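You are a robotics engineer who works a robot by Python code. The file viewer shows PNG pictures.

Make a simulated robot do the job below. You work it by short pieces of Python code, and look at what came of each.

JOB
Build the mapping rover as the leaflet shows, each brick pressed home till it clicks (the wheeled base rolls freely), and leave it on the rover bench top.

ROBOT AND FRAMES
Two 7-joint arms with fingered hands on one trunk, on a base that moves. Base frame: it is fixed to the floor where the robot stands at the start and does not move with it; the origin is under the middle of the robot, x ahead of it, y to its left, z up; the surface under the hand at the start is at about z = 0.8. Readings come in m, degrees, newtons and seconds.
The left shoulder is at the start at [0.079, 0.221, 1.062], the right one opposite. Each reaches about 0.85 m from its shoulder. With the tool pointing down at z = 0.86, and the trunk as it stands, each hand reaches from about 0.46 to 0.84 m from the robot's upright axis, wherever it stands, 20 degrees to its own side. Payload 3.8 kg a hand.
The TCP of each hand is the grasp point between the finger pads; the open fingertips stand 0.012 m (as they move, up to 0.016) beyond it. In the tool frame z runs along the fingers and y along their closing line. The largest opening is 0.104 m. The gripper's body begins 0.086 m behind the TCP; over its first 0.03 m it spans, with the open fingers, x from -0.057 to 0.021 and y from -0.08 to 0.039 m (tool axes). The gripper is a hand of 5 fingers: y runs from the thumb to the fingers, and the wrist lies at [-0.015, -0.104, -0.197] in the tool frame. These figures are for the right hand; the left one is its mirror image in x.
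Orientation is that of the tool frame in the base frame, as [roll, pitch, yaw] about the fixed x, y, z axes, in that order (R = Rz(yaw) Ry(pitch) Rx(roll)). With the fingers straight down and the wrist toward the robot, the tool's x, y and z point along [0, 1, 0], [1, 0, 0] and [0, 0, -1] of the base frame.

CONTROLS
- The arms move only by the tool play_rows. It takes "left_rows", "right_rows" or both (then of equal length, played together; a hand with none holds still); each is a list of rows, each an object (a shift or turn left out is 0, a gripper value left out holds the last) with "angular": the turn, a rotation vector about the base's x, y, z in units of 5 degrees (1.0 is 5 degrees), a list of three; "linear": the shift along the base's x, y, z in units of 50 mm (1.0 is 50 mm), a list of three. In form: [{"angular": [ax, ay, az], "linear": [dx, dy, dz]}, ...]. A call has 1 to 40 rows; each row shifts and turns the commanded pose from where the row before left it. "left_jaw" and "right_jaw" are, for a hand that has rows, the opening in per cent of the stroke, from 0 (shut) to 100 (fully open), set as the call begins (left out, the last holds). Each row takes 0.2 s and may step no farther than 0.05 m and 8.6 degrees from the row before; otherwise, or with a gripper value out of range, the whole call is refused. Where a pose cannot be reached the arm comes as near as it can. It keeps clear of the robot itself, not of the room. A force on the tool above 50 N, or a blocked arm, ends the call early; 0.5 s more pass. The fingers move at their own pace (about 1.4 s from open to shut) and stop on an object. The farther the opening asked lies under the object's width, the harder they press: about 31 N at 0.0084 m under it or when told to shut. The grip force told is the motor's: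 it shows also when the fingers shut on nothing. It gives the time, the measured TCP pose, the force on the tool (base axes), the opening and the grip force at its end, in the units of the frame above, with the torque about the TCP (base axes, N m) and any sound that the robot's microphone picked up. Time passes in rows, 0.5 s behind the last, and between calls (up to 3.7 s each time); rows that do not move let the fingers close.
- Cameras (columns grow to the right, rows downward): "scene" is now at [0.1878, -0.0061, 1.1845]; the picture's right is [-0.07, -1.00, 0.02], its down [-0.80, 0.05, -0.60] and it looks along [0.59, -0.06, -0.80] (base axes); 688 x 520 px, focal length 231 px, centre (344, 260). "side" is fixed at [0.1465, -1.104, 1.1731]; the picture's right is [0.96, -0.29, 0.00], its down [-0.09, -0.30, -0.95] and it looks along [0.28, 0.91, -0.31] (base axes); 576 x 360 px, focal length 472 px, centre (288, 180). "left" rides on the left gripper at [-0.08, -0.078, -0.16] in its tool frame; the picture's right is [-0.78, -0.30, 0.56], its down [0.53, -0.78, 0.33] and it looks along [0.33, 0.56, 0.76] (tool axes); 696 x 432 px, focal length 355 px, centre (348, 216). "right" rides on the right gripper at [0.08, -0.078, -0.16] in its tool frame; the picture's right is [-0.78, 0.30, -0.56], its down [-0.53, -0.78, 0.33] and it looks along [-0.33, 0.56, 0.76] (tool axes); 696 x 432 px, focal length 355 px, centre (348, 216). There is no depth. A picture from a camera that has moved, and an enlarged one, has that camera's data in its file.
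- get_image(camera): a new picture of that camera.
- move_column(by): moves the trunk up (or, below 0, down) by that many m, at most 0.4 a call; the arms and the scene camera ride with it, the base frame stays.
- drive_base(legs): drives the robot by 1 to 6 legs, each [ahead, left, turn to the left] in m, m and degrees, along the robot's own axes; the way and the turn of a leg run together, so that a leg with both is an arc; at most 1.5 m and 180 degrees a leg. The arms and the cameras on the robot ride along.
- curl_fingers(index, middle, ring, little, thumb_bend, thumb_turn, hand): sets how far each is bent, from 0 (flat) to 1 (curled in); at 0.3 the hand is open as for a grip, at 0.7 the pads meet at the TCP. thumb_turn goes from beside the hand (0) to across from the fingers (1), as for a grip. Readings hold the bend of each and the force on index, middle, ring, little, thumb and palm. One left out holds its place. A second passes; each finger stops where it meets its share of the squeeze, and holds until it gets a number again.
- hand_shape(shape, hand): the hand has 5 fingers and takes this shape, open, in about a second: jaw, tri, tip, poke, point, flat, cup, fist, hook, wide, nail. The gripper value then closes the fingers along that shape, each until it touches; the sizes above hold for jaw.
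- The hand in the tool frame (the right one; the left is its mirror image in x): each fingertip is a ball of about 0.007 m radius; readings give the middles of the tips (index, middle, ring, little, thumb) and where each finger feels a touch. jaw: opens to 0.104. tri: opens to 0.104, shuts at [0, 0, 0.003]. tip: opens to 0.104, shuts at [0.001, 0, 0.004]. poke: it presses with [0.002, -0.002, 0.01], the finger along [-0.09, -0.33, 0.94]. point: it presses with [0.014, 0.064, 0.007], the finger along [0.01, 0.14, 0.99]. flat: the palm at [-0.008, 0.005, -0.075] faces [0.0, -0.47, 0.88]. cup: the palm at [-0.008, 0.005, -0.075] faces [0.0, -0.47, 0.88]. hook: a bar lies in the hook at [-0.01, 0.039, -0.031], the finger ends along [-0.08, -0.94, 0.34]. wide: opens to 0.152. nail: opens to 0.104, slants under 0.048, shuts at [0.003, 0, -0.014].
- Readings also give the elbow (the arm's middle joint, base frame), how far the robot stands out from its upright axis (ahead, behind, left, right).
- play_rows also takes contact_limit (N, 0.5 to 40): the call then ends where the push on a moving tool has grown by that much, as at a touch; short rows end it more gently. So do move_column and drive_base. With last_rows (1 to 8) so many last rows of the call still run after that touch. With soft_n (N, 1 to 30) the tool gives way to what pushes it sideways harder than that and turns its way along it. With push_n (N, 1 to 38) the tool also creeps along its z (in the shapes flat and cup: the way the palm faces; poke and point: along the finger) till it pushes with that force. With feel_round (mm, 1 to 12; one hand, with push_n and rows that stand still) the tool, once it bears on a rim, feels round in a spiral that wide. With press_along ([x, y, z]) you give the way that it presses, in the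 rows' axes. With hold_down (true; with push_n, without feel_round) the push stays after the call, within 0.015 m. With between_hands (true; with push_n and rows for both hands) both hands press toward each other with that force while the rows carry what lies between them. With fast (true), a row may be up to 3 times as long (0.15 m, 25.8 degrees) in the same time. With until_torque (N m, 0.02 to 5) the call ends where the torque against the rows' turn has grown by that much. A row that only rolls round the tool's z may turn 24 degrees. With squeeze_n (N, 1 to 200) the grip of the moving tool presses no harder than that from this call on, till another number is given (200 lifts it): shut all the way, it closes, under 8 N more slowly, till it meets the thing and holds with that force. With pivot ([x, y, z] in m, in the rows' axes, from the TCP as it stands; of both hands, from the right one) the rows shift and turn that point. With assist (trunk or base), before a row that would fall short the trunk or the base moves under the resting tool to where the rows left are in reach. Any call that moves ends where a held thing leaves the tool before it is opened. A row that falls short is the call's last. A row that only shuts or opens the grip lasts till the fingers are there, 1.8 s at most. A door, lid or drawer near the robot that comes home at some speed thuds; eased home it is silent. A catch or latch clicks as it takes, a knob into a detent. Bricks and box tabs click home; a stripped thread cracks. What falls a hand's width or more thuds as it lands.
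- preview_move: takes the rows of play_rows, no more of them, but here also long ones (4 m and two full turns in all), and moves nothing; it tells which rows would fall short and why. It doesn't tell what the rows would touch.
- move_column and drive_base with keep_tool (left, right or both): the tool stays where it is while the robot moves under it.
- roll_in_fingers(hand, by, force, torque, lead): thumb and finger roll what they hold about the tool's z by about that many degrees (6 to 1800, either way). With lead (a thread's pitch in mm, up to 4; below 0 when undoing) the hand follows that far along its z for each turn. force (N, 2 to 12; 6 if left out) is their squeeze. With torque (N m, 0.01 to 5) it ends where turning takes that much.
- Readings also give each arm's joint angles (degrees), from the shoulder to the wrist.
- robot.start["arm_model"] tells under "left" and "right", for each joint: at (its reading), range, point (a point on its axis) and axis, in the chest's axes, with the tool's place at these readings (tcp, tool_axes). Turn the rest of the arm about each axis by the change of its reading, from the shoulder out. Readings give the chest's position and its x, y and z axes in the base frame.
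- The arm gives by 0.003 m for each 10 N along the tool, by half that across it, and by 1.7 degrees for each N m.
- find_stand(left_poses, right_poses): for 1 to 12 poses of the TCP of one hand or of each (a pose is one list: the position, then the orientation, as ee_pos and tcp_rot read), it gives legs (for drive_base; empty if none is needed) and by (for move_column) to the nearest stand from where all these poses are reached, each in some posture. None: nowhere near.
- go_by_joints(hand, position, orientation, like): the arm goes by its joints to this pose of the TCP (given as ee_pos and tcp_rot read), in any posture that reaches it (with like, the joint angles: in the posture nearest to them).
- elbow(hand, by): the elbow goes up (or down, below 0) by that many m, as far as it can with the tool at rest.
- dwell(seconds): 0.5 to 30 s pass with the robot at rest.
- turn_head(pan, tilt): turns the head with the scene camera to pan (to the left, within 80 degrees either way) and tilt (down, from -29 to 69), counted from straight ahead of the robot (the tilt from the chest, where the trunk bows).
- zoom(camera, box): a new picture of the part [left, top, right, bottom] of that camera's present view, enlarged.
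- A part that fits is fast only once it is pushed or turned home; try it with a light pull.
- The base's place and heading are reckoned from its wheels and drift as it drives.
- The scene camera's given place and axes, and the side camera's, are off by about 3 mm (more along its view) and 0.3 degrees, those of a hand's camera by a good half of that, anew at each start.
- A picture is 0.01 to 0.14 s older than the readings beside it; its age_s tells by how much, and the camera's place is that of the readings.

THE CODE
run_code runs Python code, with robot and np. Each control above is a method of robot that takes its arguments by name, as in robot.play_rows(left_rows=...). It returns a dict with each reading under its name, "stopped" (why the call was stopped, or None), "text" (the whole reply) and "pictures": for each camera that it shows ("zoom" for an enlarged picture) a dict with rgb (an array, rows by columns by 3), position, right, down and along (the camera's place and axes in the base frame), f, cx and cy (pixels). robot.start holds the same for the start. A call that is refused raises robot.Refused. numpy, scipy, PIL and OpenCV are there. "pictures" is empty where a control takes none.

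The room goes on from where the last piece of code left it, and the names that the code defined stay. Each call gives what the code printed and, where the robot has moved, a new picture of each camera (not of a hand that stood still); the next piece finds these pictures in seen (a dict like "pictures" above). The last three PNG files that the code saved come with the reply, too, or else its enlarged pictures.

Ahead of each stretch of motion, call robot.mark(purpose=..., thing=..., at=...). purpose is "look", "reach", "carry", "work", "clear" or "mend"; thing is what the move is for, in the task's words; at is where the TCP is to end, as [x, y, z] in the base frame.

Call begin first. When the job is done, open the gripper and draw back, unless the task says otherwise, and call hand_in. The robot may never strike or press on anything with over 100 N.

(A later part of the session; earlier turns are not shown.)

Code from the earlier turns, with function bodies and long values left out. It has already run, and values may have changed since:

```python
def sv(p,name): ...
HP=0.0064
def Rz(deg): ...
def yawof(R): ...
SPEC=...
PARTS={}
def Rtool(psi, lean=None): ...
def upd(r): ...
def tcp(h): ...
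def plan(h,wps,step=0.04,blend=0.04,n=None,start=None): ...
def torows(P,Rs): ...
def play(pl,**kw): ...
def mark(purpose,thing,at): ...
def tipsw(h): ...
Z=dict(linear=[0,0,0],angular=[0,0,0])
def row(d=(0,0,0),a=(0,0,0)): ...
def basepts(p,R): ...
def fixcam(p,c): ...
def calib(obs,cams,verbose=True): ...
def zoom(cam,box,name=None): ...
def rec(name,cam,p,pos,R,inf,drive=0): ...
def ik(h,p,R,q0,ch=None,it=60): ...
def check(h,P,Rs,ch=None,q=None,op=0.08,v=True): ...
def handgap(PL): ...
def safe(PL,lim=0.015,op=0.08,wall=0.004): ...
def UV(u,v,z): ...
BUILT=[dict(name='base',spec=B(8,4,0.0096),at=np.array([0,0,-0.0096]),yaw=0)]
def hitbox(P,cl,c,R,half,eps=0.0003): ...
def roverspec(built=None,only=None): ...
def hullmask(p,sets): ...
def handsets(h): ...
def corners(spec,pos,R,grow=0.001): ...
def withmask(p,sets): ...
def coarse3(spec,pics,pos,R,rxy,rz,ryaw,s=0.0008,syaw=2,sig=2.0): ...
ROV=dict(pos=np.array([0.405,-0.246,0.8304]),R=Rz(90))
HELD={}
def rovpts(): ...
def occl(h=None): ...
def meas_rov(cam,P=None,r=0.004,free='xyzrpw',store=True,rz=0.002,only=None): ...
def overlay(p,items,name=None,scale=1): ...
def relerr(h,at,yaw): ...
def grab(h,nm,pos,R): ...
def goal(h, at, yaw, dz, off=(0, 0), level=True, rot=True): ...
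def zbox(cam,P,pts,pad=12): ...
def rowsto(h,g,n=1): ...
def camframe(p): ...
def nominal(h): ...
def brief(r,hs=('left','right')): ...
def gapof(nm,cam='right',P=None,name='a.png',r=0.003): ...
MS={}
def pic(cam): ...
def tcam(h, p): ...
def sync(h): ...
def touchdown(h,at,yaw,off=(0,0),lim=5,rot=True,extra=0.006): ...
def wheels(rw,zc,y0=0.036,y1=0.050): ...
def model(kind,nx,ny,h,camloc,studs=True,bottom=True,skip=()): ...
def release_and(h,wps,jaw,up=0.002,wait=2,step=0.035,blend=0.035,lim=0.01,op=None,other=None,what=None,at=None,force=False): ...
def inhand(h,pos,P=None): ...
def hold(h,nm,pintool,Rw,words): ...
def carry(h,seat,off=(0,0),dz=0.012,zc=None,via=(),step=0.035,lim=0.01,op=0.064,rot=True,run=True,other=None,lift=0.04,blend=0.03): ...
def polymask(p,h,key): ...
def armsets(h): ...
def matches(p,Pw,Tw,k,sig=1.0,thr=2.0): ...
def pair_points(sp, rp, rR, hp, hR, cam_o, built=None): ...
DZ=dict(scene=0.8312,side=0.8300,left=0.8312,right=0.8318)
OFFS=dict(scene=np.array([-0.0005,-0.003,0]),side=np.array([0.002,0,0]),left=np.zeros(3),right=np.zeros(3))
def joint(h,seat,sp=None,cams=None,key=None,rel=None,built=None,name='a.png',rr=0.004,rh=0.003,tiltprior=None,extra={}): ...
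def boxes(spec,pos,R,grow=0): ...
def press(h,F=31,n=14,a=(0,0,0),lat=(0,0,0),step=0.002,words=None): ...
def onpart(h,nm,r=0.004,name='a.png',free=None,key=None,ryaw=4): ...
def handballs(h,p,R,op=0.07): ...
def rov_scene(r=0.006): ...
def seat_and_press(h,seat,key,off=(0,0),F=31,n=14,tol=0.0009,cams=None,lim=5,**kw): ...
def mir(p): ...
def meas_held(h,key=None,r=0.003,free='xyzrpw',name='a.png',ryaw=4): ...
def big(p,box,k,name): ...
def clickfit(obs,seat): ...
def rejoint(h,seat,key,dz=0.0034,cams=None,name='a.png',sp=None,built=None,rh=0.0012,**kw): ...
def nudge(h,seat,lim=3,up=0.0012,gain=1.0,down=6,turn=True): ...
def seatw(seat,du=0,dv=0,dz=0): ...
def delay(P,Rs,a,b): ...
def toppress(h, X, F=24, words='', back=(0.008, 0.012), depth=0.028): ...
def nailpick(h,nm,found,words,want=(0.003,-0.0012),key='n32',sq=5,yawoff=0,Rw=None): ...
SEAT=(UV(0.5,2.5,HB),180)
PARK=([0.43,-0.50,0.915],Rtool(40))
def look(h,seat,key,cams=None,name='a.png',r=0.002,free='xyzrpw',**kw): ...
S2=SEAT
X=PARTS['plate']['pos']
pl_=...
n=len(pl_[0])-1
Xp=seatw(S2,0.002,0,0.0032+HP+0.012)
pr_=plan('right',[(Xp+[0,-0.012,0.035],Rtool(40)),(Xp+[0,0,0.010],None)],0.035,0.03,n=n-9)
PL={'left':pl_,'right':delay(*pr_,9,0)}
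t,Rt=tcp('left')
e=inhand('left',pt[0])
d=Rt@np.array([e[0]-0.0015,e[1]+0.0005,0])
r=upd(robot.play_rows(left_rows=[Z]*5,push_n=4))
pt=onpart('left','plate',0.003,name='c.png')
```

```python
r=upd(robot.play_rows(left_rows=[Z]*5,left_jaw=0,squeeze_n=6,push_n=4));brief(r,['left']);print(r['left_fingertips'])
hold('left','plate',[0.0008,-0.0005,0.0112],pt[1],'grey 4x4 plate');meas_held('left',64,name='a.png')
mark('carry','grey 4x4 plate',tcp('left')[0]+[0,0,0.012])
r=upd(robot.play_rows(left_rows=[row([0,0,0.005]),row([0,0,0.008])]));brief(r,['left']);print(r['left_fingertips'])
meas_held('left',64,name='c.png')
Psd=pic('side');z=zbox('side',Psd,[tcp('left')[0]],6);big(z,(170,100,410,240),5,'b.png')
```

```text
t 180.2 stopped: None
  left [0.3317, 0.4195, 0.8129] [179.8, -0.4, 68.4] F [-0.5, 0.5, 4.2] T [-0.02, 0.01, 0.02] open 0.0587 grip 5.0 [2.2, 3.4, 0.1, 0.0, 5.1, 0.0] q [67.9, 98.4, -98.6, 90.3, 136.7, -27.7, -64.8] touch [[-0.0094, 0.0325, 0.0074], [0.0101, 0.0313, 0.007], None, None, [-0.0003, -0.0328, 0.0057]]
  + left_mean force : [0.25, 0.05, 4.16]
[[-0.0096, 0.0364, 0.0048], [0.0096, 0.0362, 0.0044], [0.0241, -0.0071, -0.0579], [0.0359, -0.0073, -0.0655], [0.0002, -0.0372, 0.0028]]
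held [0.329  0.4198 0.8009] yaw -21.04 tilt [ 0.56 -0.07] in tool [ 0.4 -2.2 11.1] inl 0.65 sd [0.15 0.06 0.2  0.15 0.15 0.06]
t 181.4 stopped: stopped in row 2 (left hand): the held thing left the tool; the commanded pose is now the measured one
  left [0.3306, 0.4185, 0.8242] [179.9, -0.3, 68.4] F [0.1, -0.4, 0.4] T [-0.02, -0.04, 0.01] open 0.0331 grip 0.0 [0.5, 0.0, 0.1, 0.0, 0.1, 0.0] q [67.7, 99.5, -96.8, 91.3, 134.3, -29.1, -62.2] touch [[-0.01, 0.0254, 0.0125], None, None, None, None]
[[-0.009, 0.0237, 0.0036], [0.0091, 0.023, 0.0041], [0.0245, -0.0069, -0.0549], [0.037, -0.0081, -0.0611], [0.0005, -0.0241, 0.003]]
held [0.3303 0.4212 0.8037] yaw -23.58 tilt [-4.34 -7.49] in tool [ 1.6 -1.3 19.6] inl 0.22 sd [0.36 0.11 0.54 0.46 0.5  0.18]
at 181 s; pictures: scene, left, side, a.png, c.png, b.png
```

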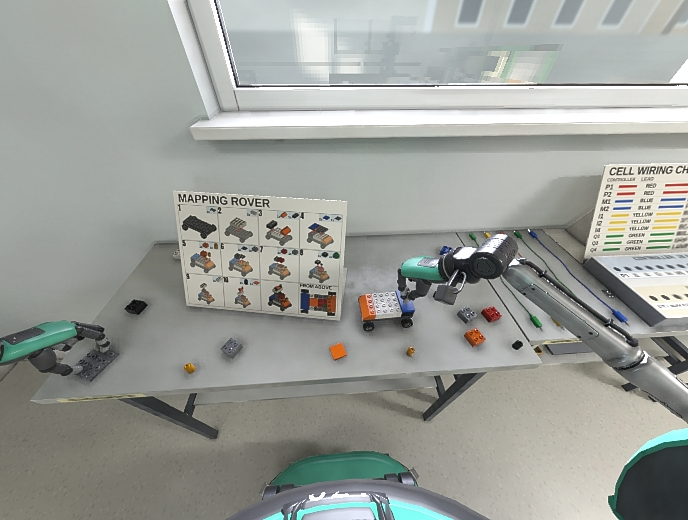

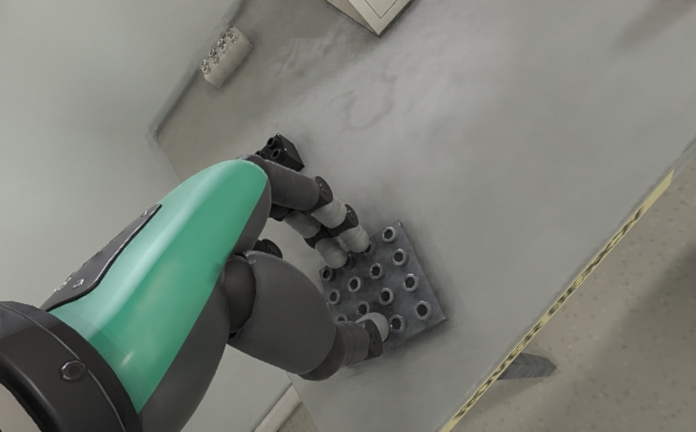

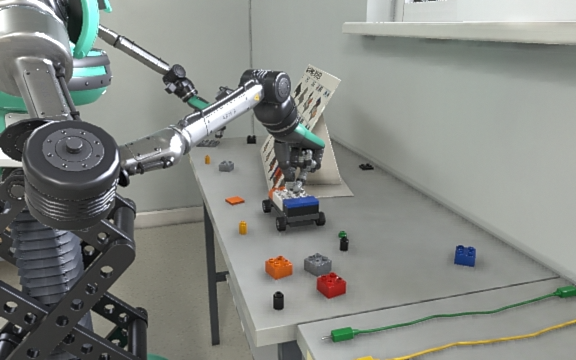

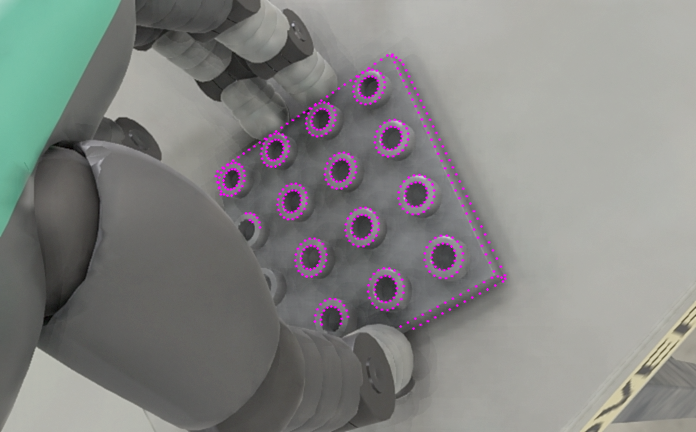

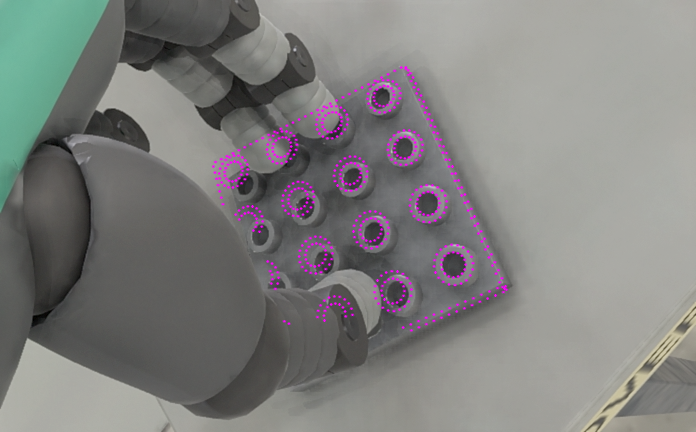

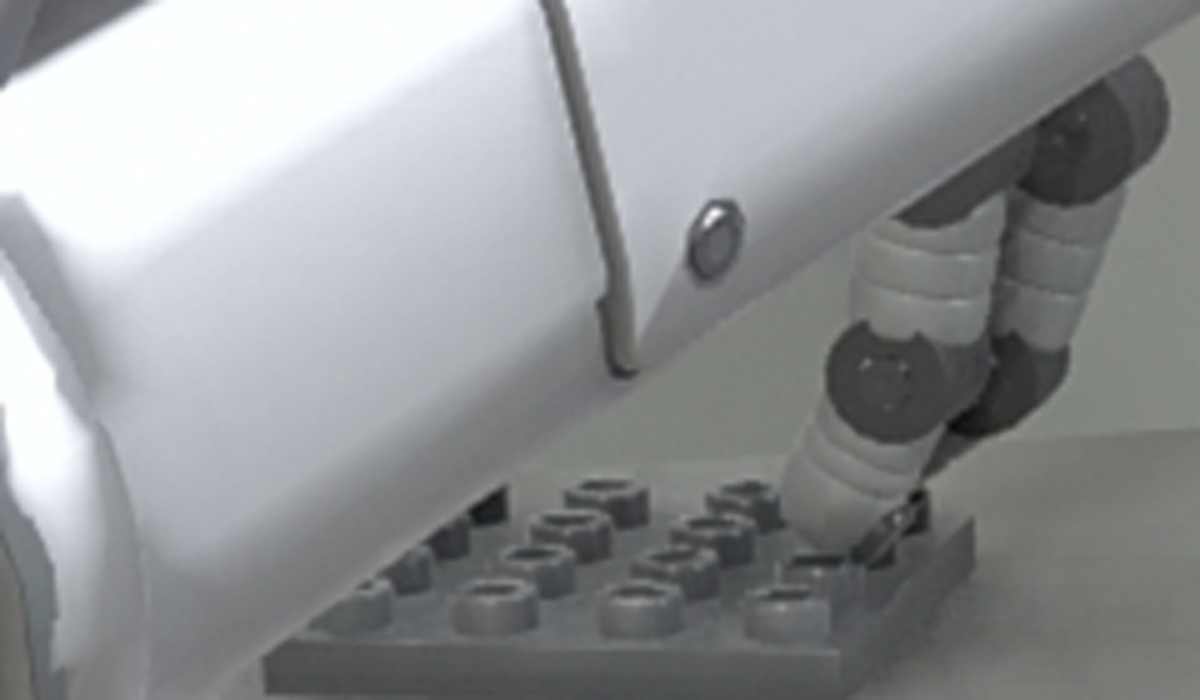

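```python
HELD.pop('left',None);t,Rt=tcp('left');mark('mend','grey 4x4 plate',t+[0,0,0.012])
r=upd(robot.play_rows(left_rows=[row([0,0,0.006]),row([0,0,0.006])],left_jaw=70))
r=upd(robot.hand_shape(shape='nail',hand='left'))
r=upd(robot.play_rows(left_rows=[Z],left_jaw=69));brief(r,['left']);print(r['left_fingertips'],r['left_bend'])
pt=onpart('left','plate',0.005,name='a.png')
zoom('left',[290,180,290+174,180+252],'c.png')
Psd=pic('side');z=zbox('side',Psd,[tcp('left')[0]-[0,0,0.01]],6);big(z,(170,80,410,240),5,'b.png')
```

```text
t 184.3 stopped: None
  left [0.3316, 0.4204, 0.8341] [-179.9, -0.2, 68.5] F [0.3, -0.5, 0.5] T [0.01, -0.01, -0.03] open 0.0718 grip 0.1 [0.0, 0.0, 0.1, 0.0, 0.1, 0.0] q [67.6, 100.8, -95.1, 92.4, 132.5, -30.4, -60.2] touch None
  + left_mean force : [0.16, 0.18, 0.05]
[[0.0001, 0.0423, 0.0048], [0.0088, -0.0024, -0.0469], [0.0245, -0.0069, -0.0549], [0.037, -0.0081, -0.0611], [0.0001, -0.0432, 0.0033]] [0.42, 0.93, 0.95, 0.96, 0.43, 1.0]
left plate [0.3243 0.4229 0.8006] yaw -23.0 in tool [ 0.8 -6.2 33.3] inl 0.73
at 184 s; pictures: scene, left, side, a.png, c.png, b.png
```

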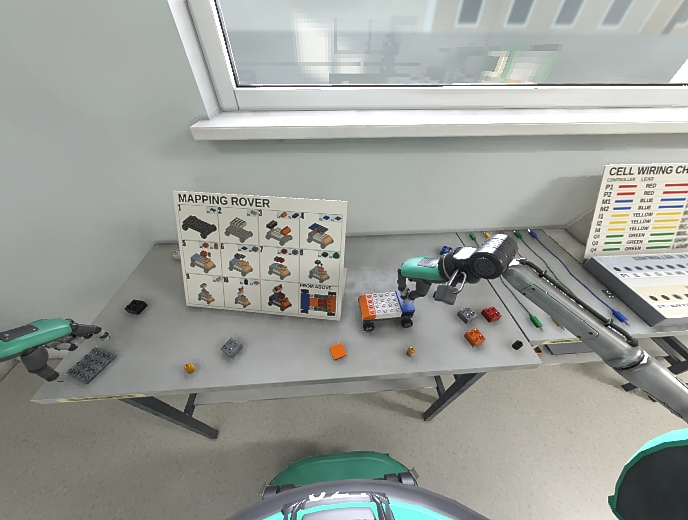

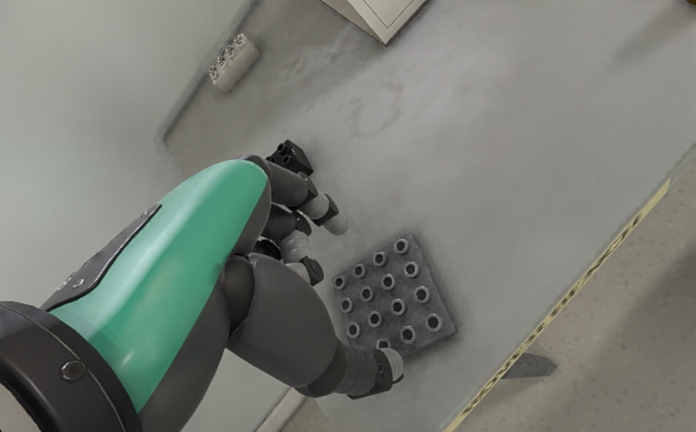

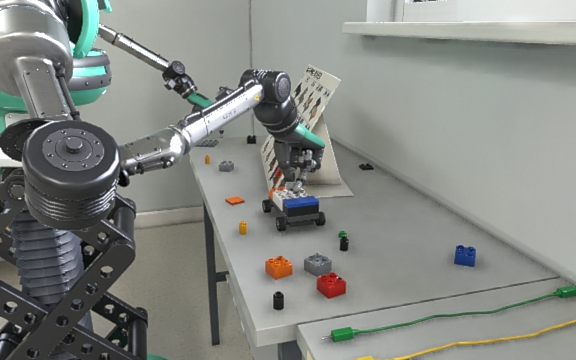

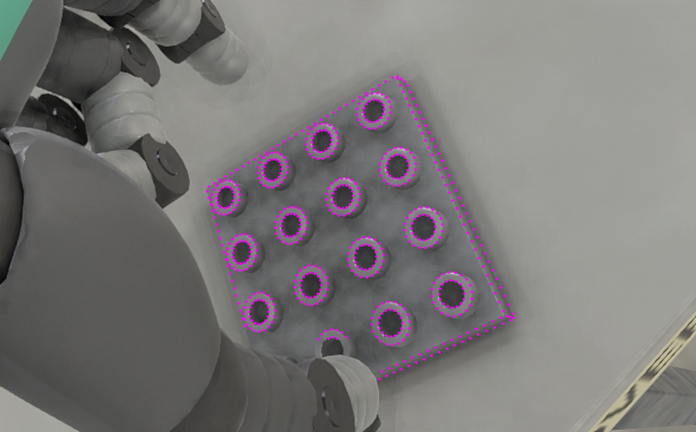

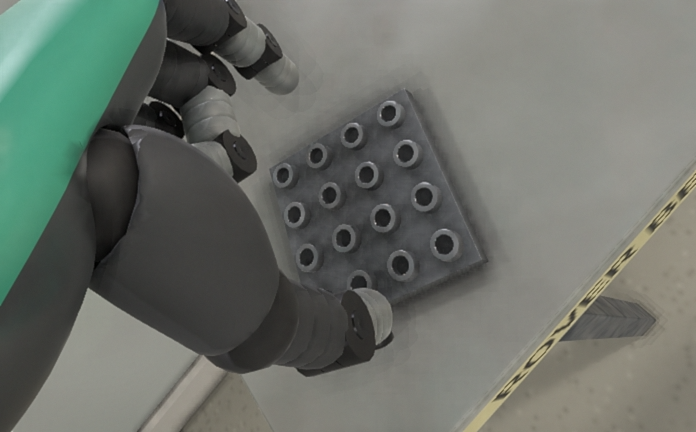

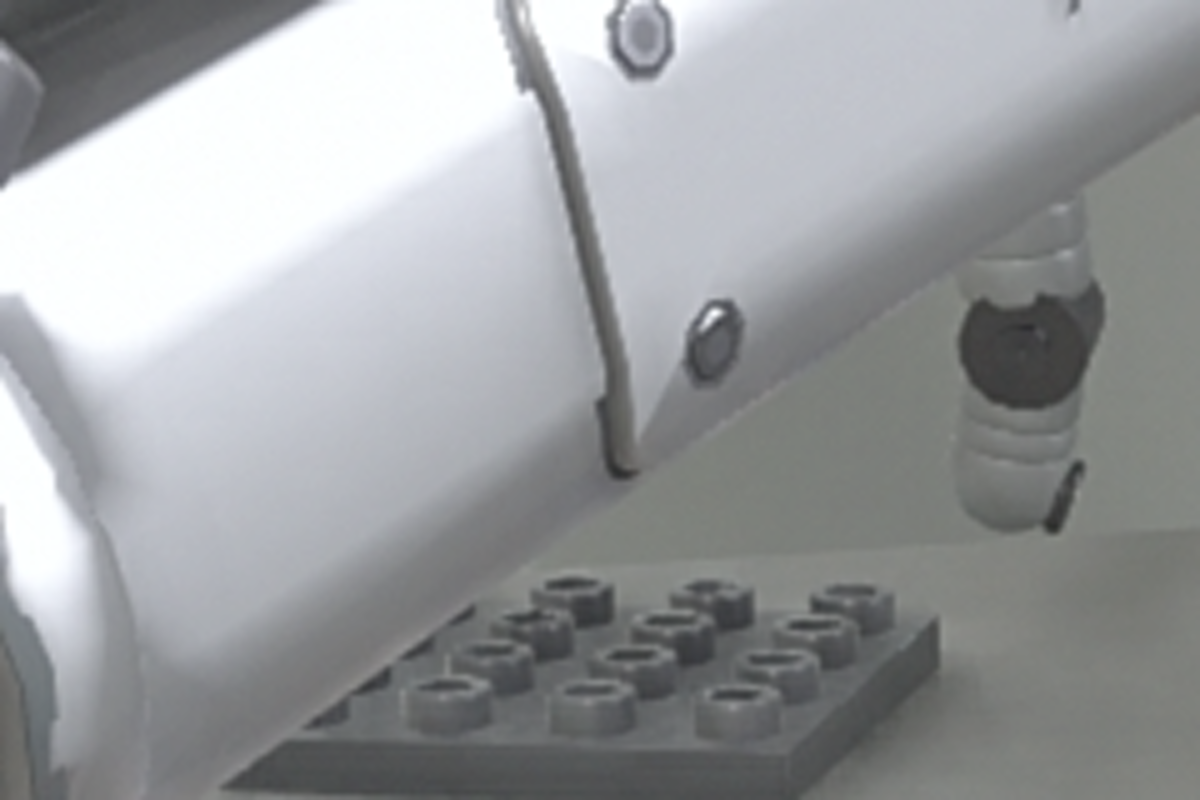

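```python
PARTS['plate'].update(pos=np.r_[pt[0][:2],0.8],yaw=yawof(pt[1]))
t,Rt=tcp('left');e=inhand('left',pt[0]);d=Rt@np.array([e[0]-0.0015,e[1]+0.0005,0]);d[2]=-(e[2]-0.0135)
mark('mend','grey 4x4 plate',np.r_[(t+d)[:2],0.811])
r=play({'left':plan('left',[(t+d*[1,1,0.3],Rtool(yawof(pt[1]))),(t+d,None)],0.01,0.005)});brief(r,['left'])
r=upd(robot.play_rows(left_rows=[Z]*5,push_n=6));brief(r,['left']);print(r['left_fingertips'])
r=upd(robot.play_rows(left_rows=[Z]*4,left_jaw=0,squeeze_n=6,push_n=6));brief(r,['left']);print(r['left_fingertips'])
hold('left','plate',[0.0015,-0.0015,0.011],pt[1],'grey 4x4 plate');meas_held('left',64,name='a.png')
```

```text
t 185.3 stopped: None
  left [0.3253, 0.4205, 0.8144] [-180.0, -0.1, 66.8] F [-0.4, 0.0, 0.1] T [0.0, 0.0, -0.01] open 0.0718 grip 0.0 [0.1, 0.0, 0.0, 0.0, 0.0, 0.0] q [68.2, 99.1, -98.7, 89.9, 138.1, -29.7, -67.6] touch None
t 186.5 stopped: None
  left [0.326, 0.4214, 0.811] [179.7, -0.3, 66.7] F [-0.7, -0.4, 6.0] T [-0.02, -0.05, -0.05] open 0.0717 grip 0.1 [4.0, 0.1, 0.1, 0.0, 2.7, 0.0] q [68.3, 98.5, -99.3, 89.4, 139.3, -29.2, -68.9] touch [[-0.003, 0.0469, 0.011], None, None, None, [-0.004, -0.0488, 0.0104]]
  + left_mean force : [-0.63, 0.3, 3.34]
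[[0.0001, 0.0423, 0.0048], [0.0088, -0.0024, -0.0469], [0.0245, -0.0069, -0.0549], [0.037, -0.0081, -0.0611], [0.0001, -0.0432, 0.0033]]
t 187.9 stopped: None
  left [0.3262, 0.4202, 0.8081] [180.0, -0.2, 66.7] F [0.3, 0.5, -0.1] T [0.03, -0.02, 0.0] open 0.0375 grip 0.1 [0.1, 0.0, 0.0, 0.0, 0.0, 0.0] q [68.2, 98.3, -99.6, 89.2, 139.3, -29.0, -68.9] touch None
  + left_mean force : [0.13, -0.03, 0.45]
[[-0.0014, 0.0246, -0.014], [0.0088, -0.0024, -0.0469], [0.0245, -0.0069, -0.0549], [0.037, -0.0081, -0.0611], [-0.0016, -0.0256, -0.0153]]
held [0.3248 0.4231 0.8006] yaw -23.11 tilt [0.27 0.07] in tool [ 1.3 -1.6  7.6] inl 0.5 sd [0.19 0.07 0.25 0.19 0.21 0.09]
at 188 s; pictures: scene, left, side, a.png
```

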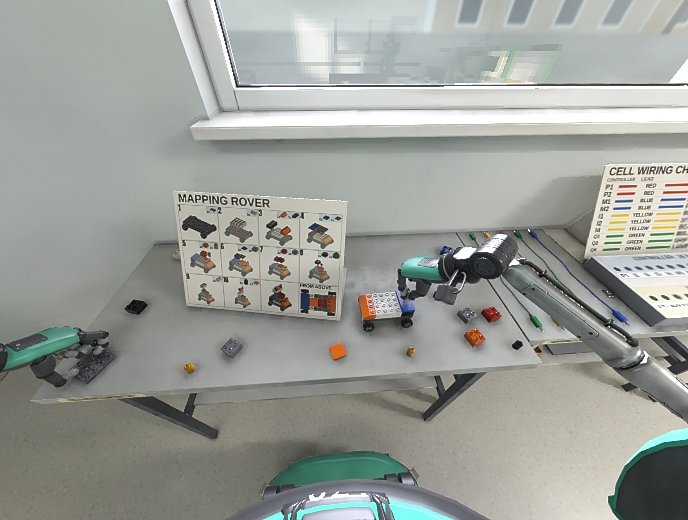

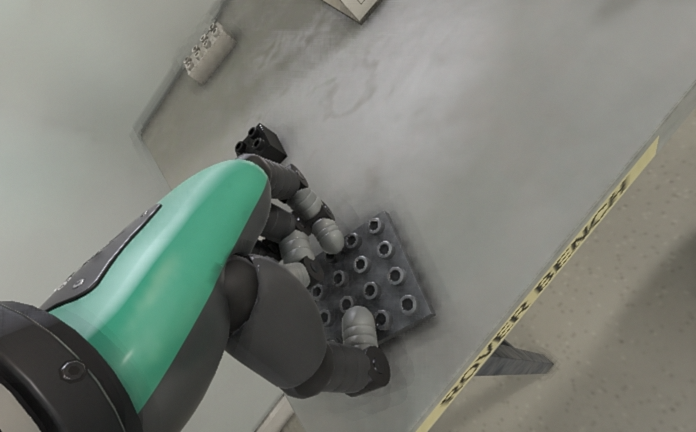

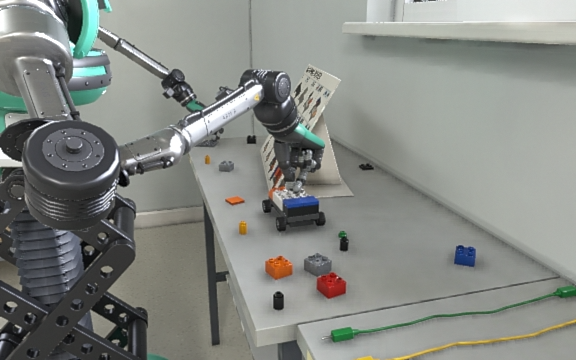

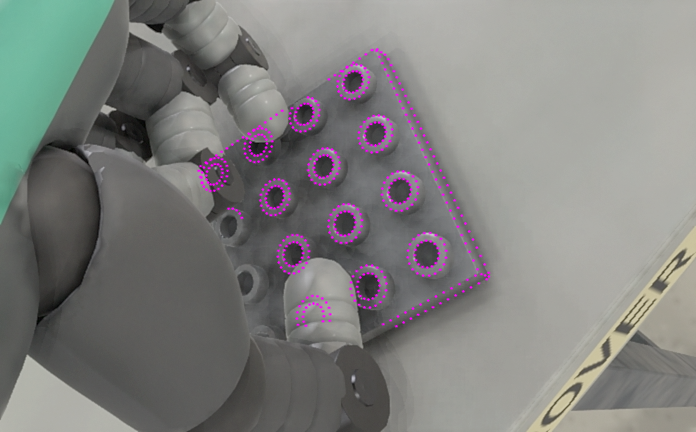

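```python
HELD.pop('left',None);t,Rt=tcp('left');mark('mend','grey 4x4 plate',t+[0,0,0.022])
r=upd(robot.play_rows(left_rows=[row([0,0,0.011]),row([0,0,0.011])],left_jaw=36))
r=upd(robot.hand_shape(shape='tip',hand='left'));MS[('left','tip')]=MS[('left','tri')]
pt=onpart('left','plate',0.004,name=None);PARTS['plate'].update(pos=np.r_[pt[0][:2],0.8],yaw=yawof(pt[1]))
t,Rt=tcp('left');e=inhand('left',pt[0]);d=Rt@np.array([e[0]-0.0015,e[1]+0.0005,0]);d[2]=-(e[2]-0.0135)
mark('mend','grey 4x4 plate',np.r_[(t+d)[:2],0.811])
r=upd(robot.play_rows(left_rows=[Z]+torows(*plan('left',[(t+d,Rtool(yawof(pt[1])))],0.006)),left_jaw=69));brief(r,['left'])
r=upd(robot.play_rows(left_rows=[Z]*5,push_n=6));brief(r,['left']);print(r['left_fingertips'])
r=upd(robot.play_rows(left_rows=[Z]*4,left_jaw=0,squeeze_n=6,push_n=6));brief(r,['left']);print(r['left_fingertips'])
hold('left','plate',[0.0015,-0.0015,0.011],pt[1],'grey 4x4 plate');meas_held('left',64,name='a.png')
```

```text
left plate [0.3242 0.4241 0.8009] yaw -23.1 in tool [ 1.9  0.2 29.6] inl 0.8
t 192.5 stopped: None
  left [0.3253, 0.4216, 0.813] [179.8, 0.3, 66.6] F [-0.2, -0.2, -0.1] T [-0.04, 0.04, -0.01] open 0.0711 grip 0.0 [0.0, 0.0, 0.0, 0.1, 0.0, 0.0] q [68.1, 98.7, -98.7, 89.2, 139.3, -30.2, -68.5] touch None
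t 193.6 stopped: None
  left [0.3271, 0.4216, 0.811] [179.9, 0.3, 66.8] F [-0.3, -0.8, 6.8] T [-0.01, 0.17, 0.01] open 0.0707 grip 0.0 [1.6, 0.0, 0.0, 0.0, 5.2, 0.0] q [68.0, 98.2, -99.0, 88.7, 139.6, -30.0, -68.8] touch [[-0.0025, 0.0472, 0.0114], None, None, None, [-0.0047, -0.0499, 0.0112]]
  + left_mean force : [0.12, -0.24, 3.73]
[[-0.0001, 0.0432, 0.0041], [0.0084, -0.0027, -0.0471], [0.0245, -0.0069, -0.0549], [0.037, -0.0081, -0.0611], [0.0, -0.0436, 0.0038]]
t 195.0 stopped: None
  left [0.3269, 0.4216, 0.8115] [179.6, 0.3, 66.7] F [-0.2, -0.5, 7.8] T [-0.04, 0.0, 0.03] open 0.0584 grip 4.8 [7.0, 0.1, 0.0, 0.1, 6.0, 0.0] q [68.1, 98.3, -99.1, 88.7, 140.2, -29.8, -69.4] touch [[-0.0001, 0.0331, 0.0078], None, None, None, [-0.0004, -0.037, 0.0071]]
  + left_mean force : [-0.24, -0.03, 6.01]
[[0.0, 0.0342, 0.0047], [0.0077, -0.0029, -0.0513], [0.025, -0.007, -0.0576], [0.0371, -0.0077, -0.0651], [-0.0007, -0.0385, 0.0032]]
held [0.3245 0.4221 0.8006] yaw -23.05 tilt [ 0.46 -0.04] in tool [ 0.9 -3.6 10.8] inl 0.61 sd [0.16 0.06 0.22 0.17 0.16 0.07]
at 195 s; pictures: scene, left, side, a.png
```

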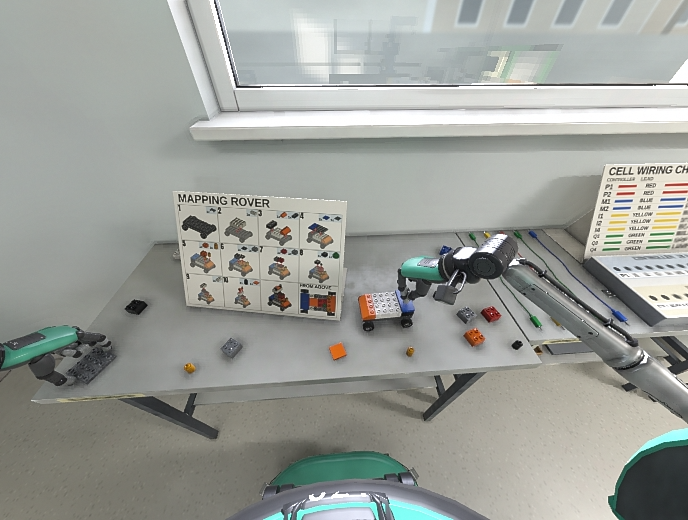

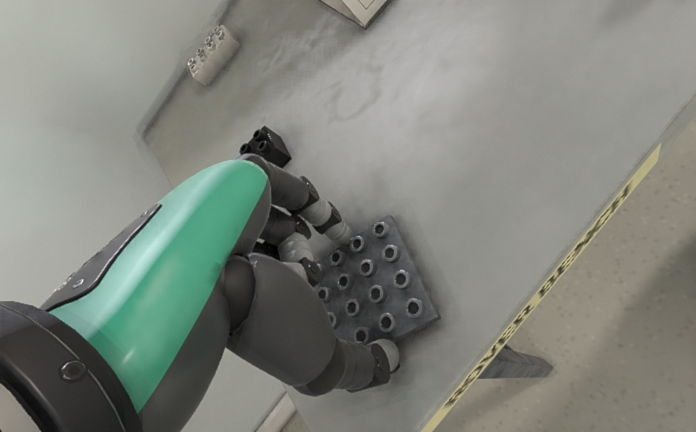

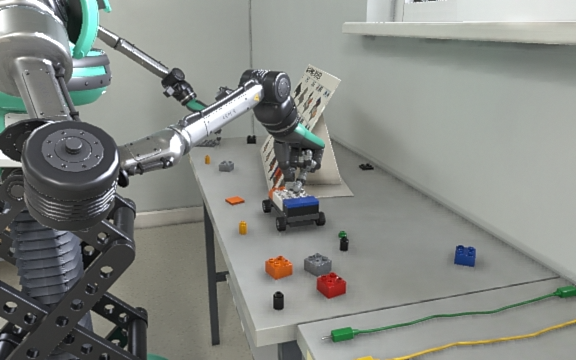

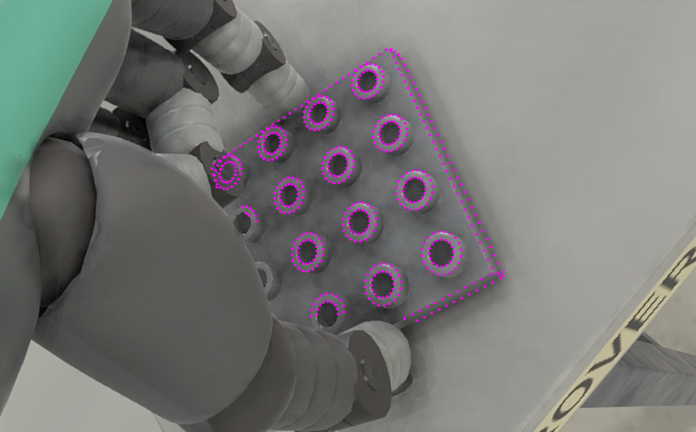

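```python
mark('carry','grey 4x4 plate',tcp('left')[0]+[0,0,0.009])
r=upd(robot.play_rows(left_rows=[row([0,0,0.005]),row([0,0,0.007]),Z,Z]));brief(r,['left']);print(r['left_fingertips'])
meas_held('left',64,name='a.png')
Psd=pic('side');z=zbox('side',Psd,[tcp('left')[0]],6);big(z,(170,100,410,240),5,'b.png')
```

```text
t 196.3 stopped: None
  left [0.3271, 0.4207, 0.82] [179.8, 0.3, 66.7] F [-0.4, -0.6, 0.4] T [0.03, -0.03, -0.01] open 0.035 grip 3.4 [7.0, 0.0, 0.0, 0.1, 5.4, 0.1] q [68.0, 99.4, -97.6, 89.8, 138.0, -31.0, -67.2] touch [[0.0008, 0.0237, 0.0108], None, None, None, [-0.0005, -0.0286, 0.0111]]
  + left_mean force : [-0.09, -0.1, 0.68]
[[-0.0002, 0.0238, 0.0046], [0.0077, -0.0026, -0.05], [0.025, -0.0057, -0.0583], [0.0371, -0.0072, -0.0635], [-0.0002, -0.0273, 0.0029]]
held [0.3238 0.4234 0.8015] yaw -22.91 tilt [0.43 0.02] in tool [ 1.7 -3.6 19.9] inl 0.57 sd [0.16 0.06 0.24 0.17 0.18 0.07]
at 196 s; pictures: scene, left, side, a.png, b.png
```

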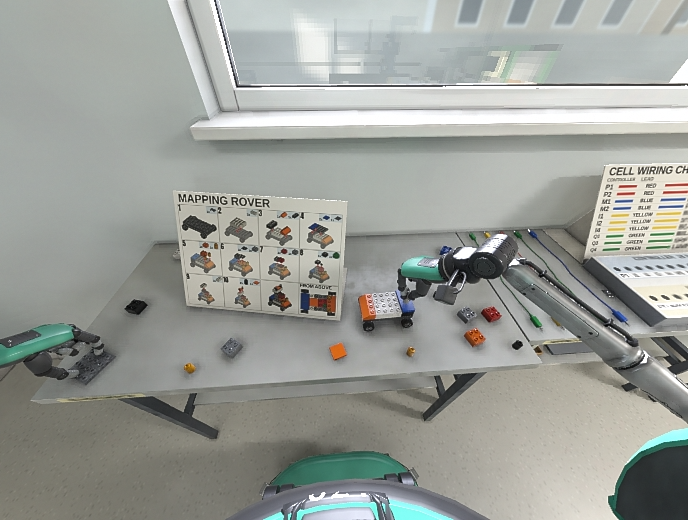

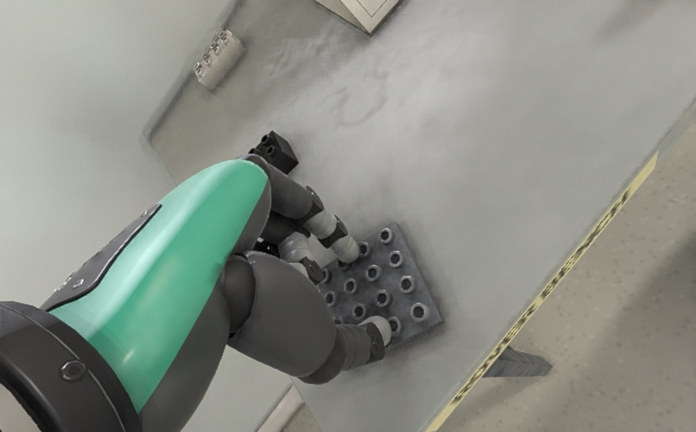

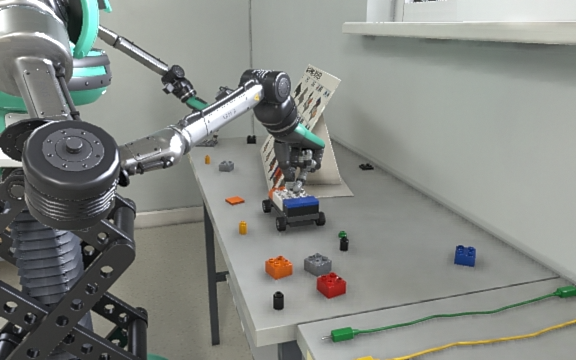

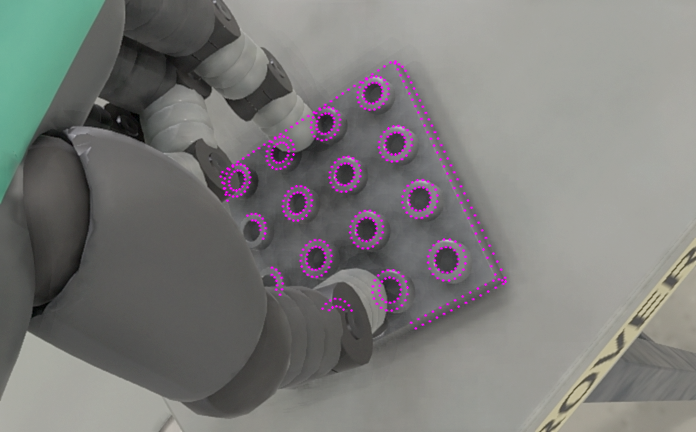

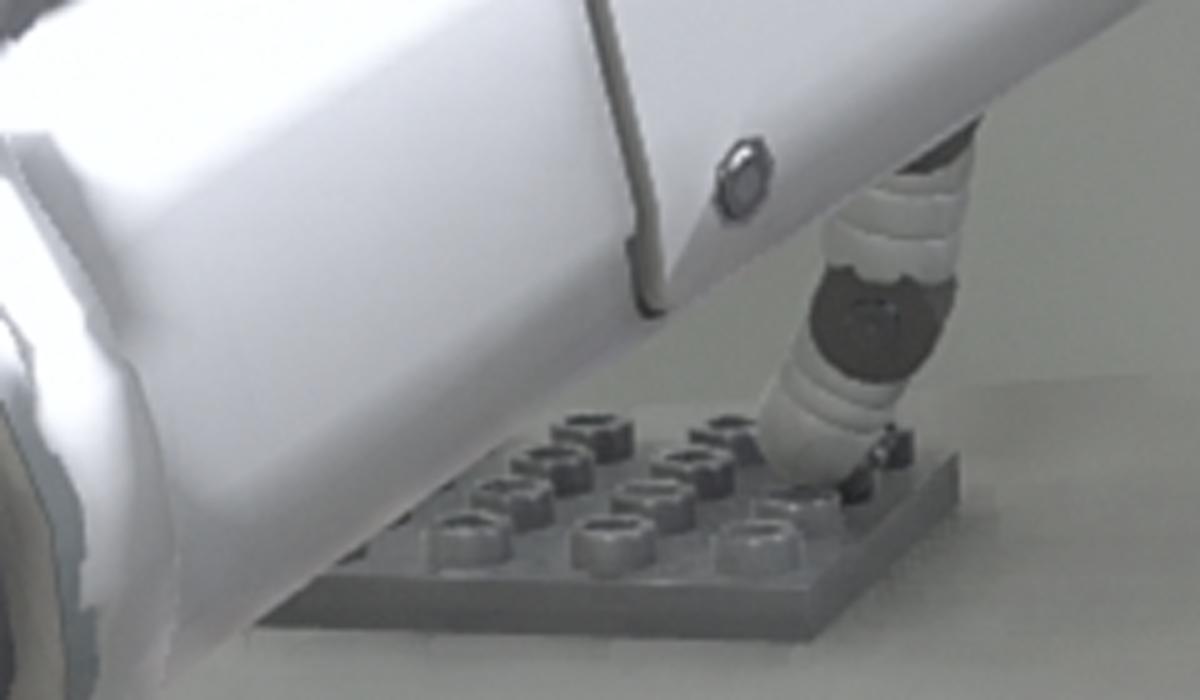

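```python
mark('mend','grey 4x4 plate',tcp('left')[0]+[0,0,0.01])
r=upd(robot.play_rows(left_rows=[row([0,0,0.003]),row([0,0,0.003]),row([0,0,0.004]),Z,Z]));brief(r,['left']);print(r['left_fingertips'])
meas_held('left',32,name='a.png')
Psd=pic('side');z=zbox('side',Psd,[tcp('left')[0]-[0,0,0.01]],6);big(z,(170,100,410,240),5,'b.png')
```

```text
t 197.9 stopped: None
  left [0.3263, 0.422, 0.8295] [179.8, 0.3, 66.7] F [0.1, 0.1, 0.3] T [-0.01, 0.01, 0.01] open 0.0336 grip 5.3 [6.3, 0.0, 0.0, 0.0, 6.0, 0.1] q [67.9, 100.4, -96.1, 90.8, 136.3, -31.9, -65.2] touch [[-0.0003, 0.0241, 0.0118], None, None, None, [-0.0006, -0.0289, 0.0112]]
  + left_mean force : [-0.2, -0.03, -0.07]
[[-0.0002, 0.0238, 0.0046], [0.008, -0.0025, -0.0564], [0.0256, -0.0048, -0.0623], [0.0371, -0.0055, -0.0685], [-0.0002, -0.0273, 0.0029]]
held [0.3246 0.4254 0.8096] yaw -23.44 tilt [ 0.61 -0.37] in tool [ 2.5 -3.5 20.6] inl 0.45 sd [0.12 0.06 0.2  0.19 0.18 0.07]
at 198 s; pictures: scene, left, side, a.png, b.png
```

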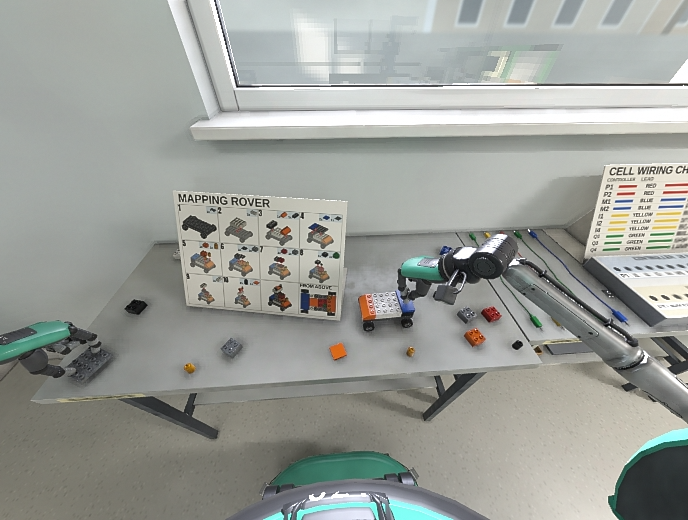

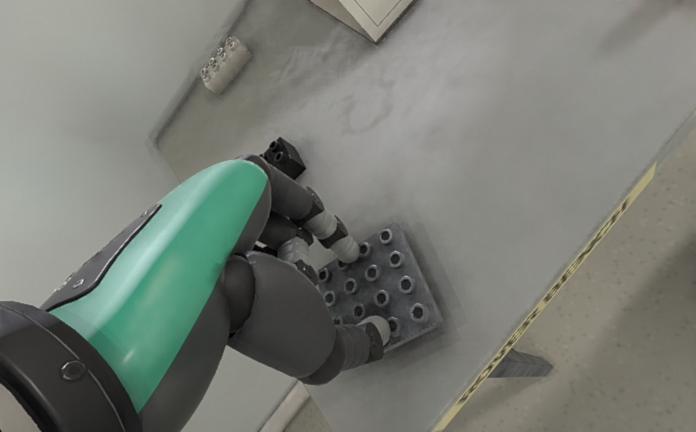

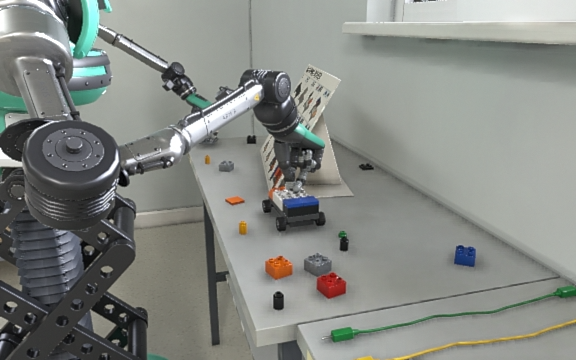

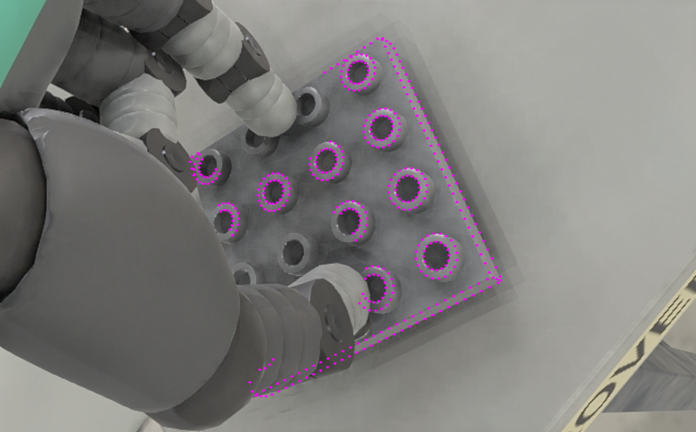

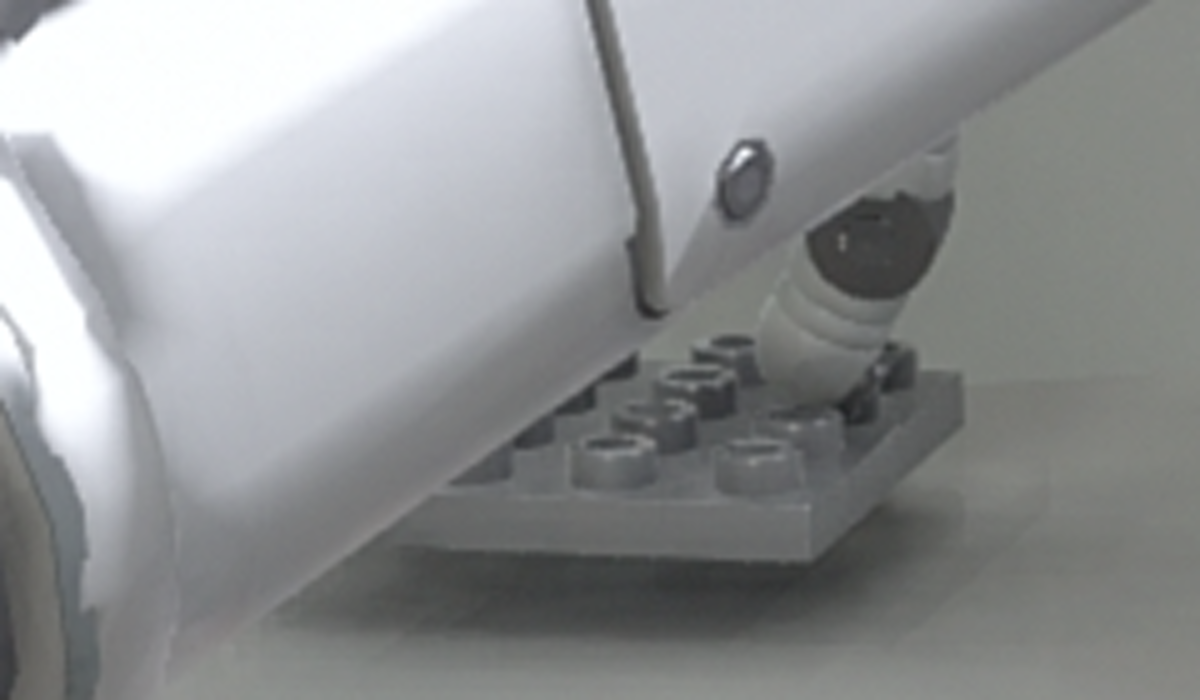

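```python
import inspect
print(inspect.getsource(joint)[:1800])
print(HELD);print(ROV);print(OFFS,DZ);print({k:len(v) for k,v in MS.items()});print(SPEC);print({k:(v['k'],v['pos'].round(4).tolist(),round(v['yaw'],1)) for k,v in PARTS.items()});print([(b['name'],b['at'],b['yaw']) for b in BUILT]);print(PARK, SEAT)
sv(pic('left'),'a.png');sv(pic('scene'),'b.png');sv(pic('side'),'c.png')
```

```text
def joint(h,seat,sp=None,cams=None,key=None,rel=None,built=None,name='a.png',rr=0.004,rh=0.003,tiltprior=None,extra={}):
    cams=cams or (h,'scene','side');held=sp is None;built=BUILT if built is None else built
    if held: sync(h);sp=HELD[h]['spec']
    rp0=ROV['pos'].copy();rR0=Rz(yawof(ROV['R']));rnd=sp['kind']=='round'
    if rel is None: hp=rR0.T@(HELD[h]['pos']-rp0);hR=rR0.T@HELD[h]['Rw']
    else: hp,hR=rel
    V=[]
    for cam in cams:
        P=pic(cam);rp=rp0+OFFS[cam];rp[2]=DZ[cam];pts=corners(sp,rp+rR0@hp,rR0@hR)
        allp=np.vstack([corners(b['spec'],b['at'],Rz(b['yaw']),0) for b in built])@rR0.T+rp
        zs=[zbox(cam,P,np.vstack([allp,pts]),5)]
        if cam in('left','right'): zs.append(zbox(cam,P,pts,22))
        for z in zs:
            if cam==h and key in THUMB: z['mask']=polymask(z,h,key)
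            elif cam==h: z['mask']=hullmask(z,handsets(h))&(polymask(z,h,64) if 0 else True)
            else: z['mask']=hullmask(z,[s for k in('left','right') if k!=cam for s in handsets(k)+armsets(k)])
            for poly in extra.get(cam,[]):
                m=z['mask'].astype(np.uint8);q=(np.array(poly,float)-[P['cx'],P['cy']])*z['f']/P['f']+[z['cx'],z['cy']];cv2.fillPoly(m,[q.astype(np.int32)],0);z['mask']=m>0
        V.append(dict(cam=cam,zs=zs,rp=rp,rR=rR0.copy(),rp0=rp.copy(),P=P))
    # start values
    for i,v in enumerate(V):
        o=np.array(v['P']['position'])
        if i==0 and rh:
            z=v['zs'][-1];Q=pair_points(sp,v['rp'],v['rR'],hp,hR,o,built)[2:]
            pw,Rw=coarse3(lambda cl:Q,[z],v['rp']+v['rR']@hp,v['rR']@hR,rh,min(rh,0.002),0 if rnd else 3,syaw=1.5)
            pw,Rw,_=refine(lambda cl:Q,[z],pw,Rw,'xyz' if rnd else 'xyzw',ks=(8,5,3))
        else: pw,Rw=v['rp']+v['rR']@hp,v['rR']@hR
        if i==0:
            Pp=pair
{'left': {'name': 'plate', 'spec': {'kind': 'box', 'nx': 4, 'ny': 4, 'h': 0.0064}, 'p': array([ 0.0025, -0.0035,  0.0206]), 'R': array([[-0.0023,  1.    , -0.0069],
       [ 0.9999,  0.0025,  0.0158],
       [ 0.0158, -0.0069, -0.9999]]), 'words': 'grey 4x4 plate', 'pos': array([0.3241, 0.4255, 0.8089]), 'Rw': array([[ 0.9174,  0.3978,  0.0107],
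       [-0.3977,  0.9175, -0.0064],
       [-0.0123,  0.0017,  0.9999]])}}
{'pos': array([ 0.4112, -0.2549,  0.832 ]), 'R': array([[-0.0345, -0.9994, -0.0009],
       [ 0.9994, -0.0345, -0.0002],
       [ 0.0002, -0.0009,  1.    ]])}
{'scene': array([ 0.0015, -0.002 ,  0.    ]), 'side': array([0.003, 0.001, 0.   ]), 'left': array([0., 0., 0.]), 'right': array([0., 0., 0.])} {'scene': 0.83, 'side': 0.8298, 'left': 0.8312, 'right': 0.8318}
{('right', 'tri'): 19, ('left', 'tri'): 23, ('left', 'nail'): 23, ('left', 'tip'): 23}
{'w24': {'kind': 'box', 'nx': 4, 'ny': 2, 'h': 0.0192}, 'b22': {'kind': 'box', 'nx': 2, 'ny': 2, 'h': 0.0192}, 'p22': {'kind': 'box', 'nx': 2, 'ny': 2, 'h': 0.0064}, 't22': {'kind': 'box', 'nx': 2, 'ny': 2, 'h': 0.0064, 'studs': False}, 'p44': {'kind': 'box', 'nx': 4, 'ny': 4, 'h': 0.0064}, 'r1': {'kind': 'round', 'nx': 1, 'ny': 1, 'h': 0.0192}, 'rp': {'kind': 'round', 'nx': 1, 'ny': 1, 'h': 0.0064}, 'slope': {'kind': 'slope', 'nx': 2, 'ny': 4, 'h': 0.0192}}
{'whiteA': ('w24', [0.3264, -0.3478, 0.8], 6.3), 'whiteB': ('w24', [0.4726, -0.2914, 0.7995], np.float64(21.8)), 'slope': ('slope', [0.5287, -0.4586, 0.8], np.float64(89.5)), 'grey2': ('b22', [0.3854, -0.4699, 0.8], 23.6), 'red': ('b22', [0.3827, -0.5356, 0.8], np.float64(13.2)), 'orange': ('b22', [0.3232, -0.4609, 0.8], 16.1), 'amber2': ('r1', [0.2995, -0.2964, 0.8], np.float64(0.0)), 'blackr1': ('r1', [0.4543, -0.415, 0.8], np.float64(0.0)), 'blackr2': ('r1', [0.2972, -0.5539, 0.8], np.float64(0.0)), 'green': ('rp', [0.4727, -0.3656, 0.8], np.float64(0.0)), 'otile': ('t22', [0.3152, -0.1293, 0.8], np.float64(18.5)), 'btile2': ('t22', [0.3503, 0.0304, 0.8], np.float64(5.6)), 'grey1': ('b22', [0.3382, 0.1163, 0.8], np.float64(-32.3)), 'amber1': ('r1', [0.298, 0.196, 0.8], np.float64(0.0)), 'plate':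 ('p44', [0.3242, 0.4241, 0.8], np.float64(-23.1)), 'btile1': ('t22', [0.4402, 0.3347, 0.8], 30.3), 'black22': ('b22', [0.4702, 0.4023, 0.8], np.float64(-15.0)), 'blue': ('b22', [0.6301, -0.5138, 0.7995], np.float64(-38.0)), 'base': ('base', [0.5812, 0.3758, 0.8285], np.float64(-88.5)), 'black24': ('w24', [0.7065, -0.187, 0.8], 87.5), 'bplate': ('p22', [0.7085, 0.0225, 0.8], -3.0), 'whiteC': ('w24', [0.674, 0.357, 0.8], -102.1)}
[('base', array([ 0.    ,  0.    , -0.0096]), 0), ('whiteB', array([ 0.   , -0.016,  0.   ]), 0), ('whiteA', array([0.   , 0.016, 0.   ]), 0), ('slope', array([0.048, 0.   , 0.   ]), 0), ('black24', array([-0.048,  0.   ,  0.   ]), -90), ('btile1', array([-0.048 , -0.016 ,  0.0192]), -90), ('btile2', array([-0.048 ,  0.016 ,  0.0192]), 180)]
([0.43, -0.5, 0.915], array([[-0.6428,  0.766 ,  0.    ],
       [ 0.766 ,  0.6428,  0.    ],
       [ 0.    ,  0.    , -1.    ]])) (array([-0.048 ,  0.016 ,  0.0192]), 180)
at 198 s; pictures: a.png, b.png, c.png
```

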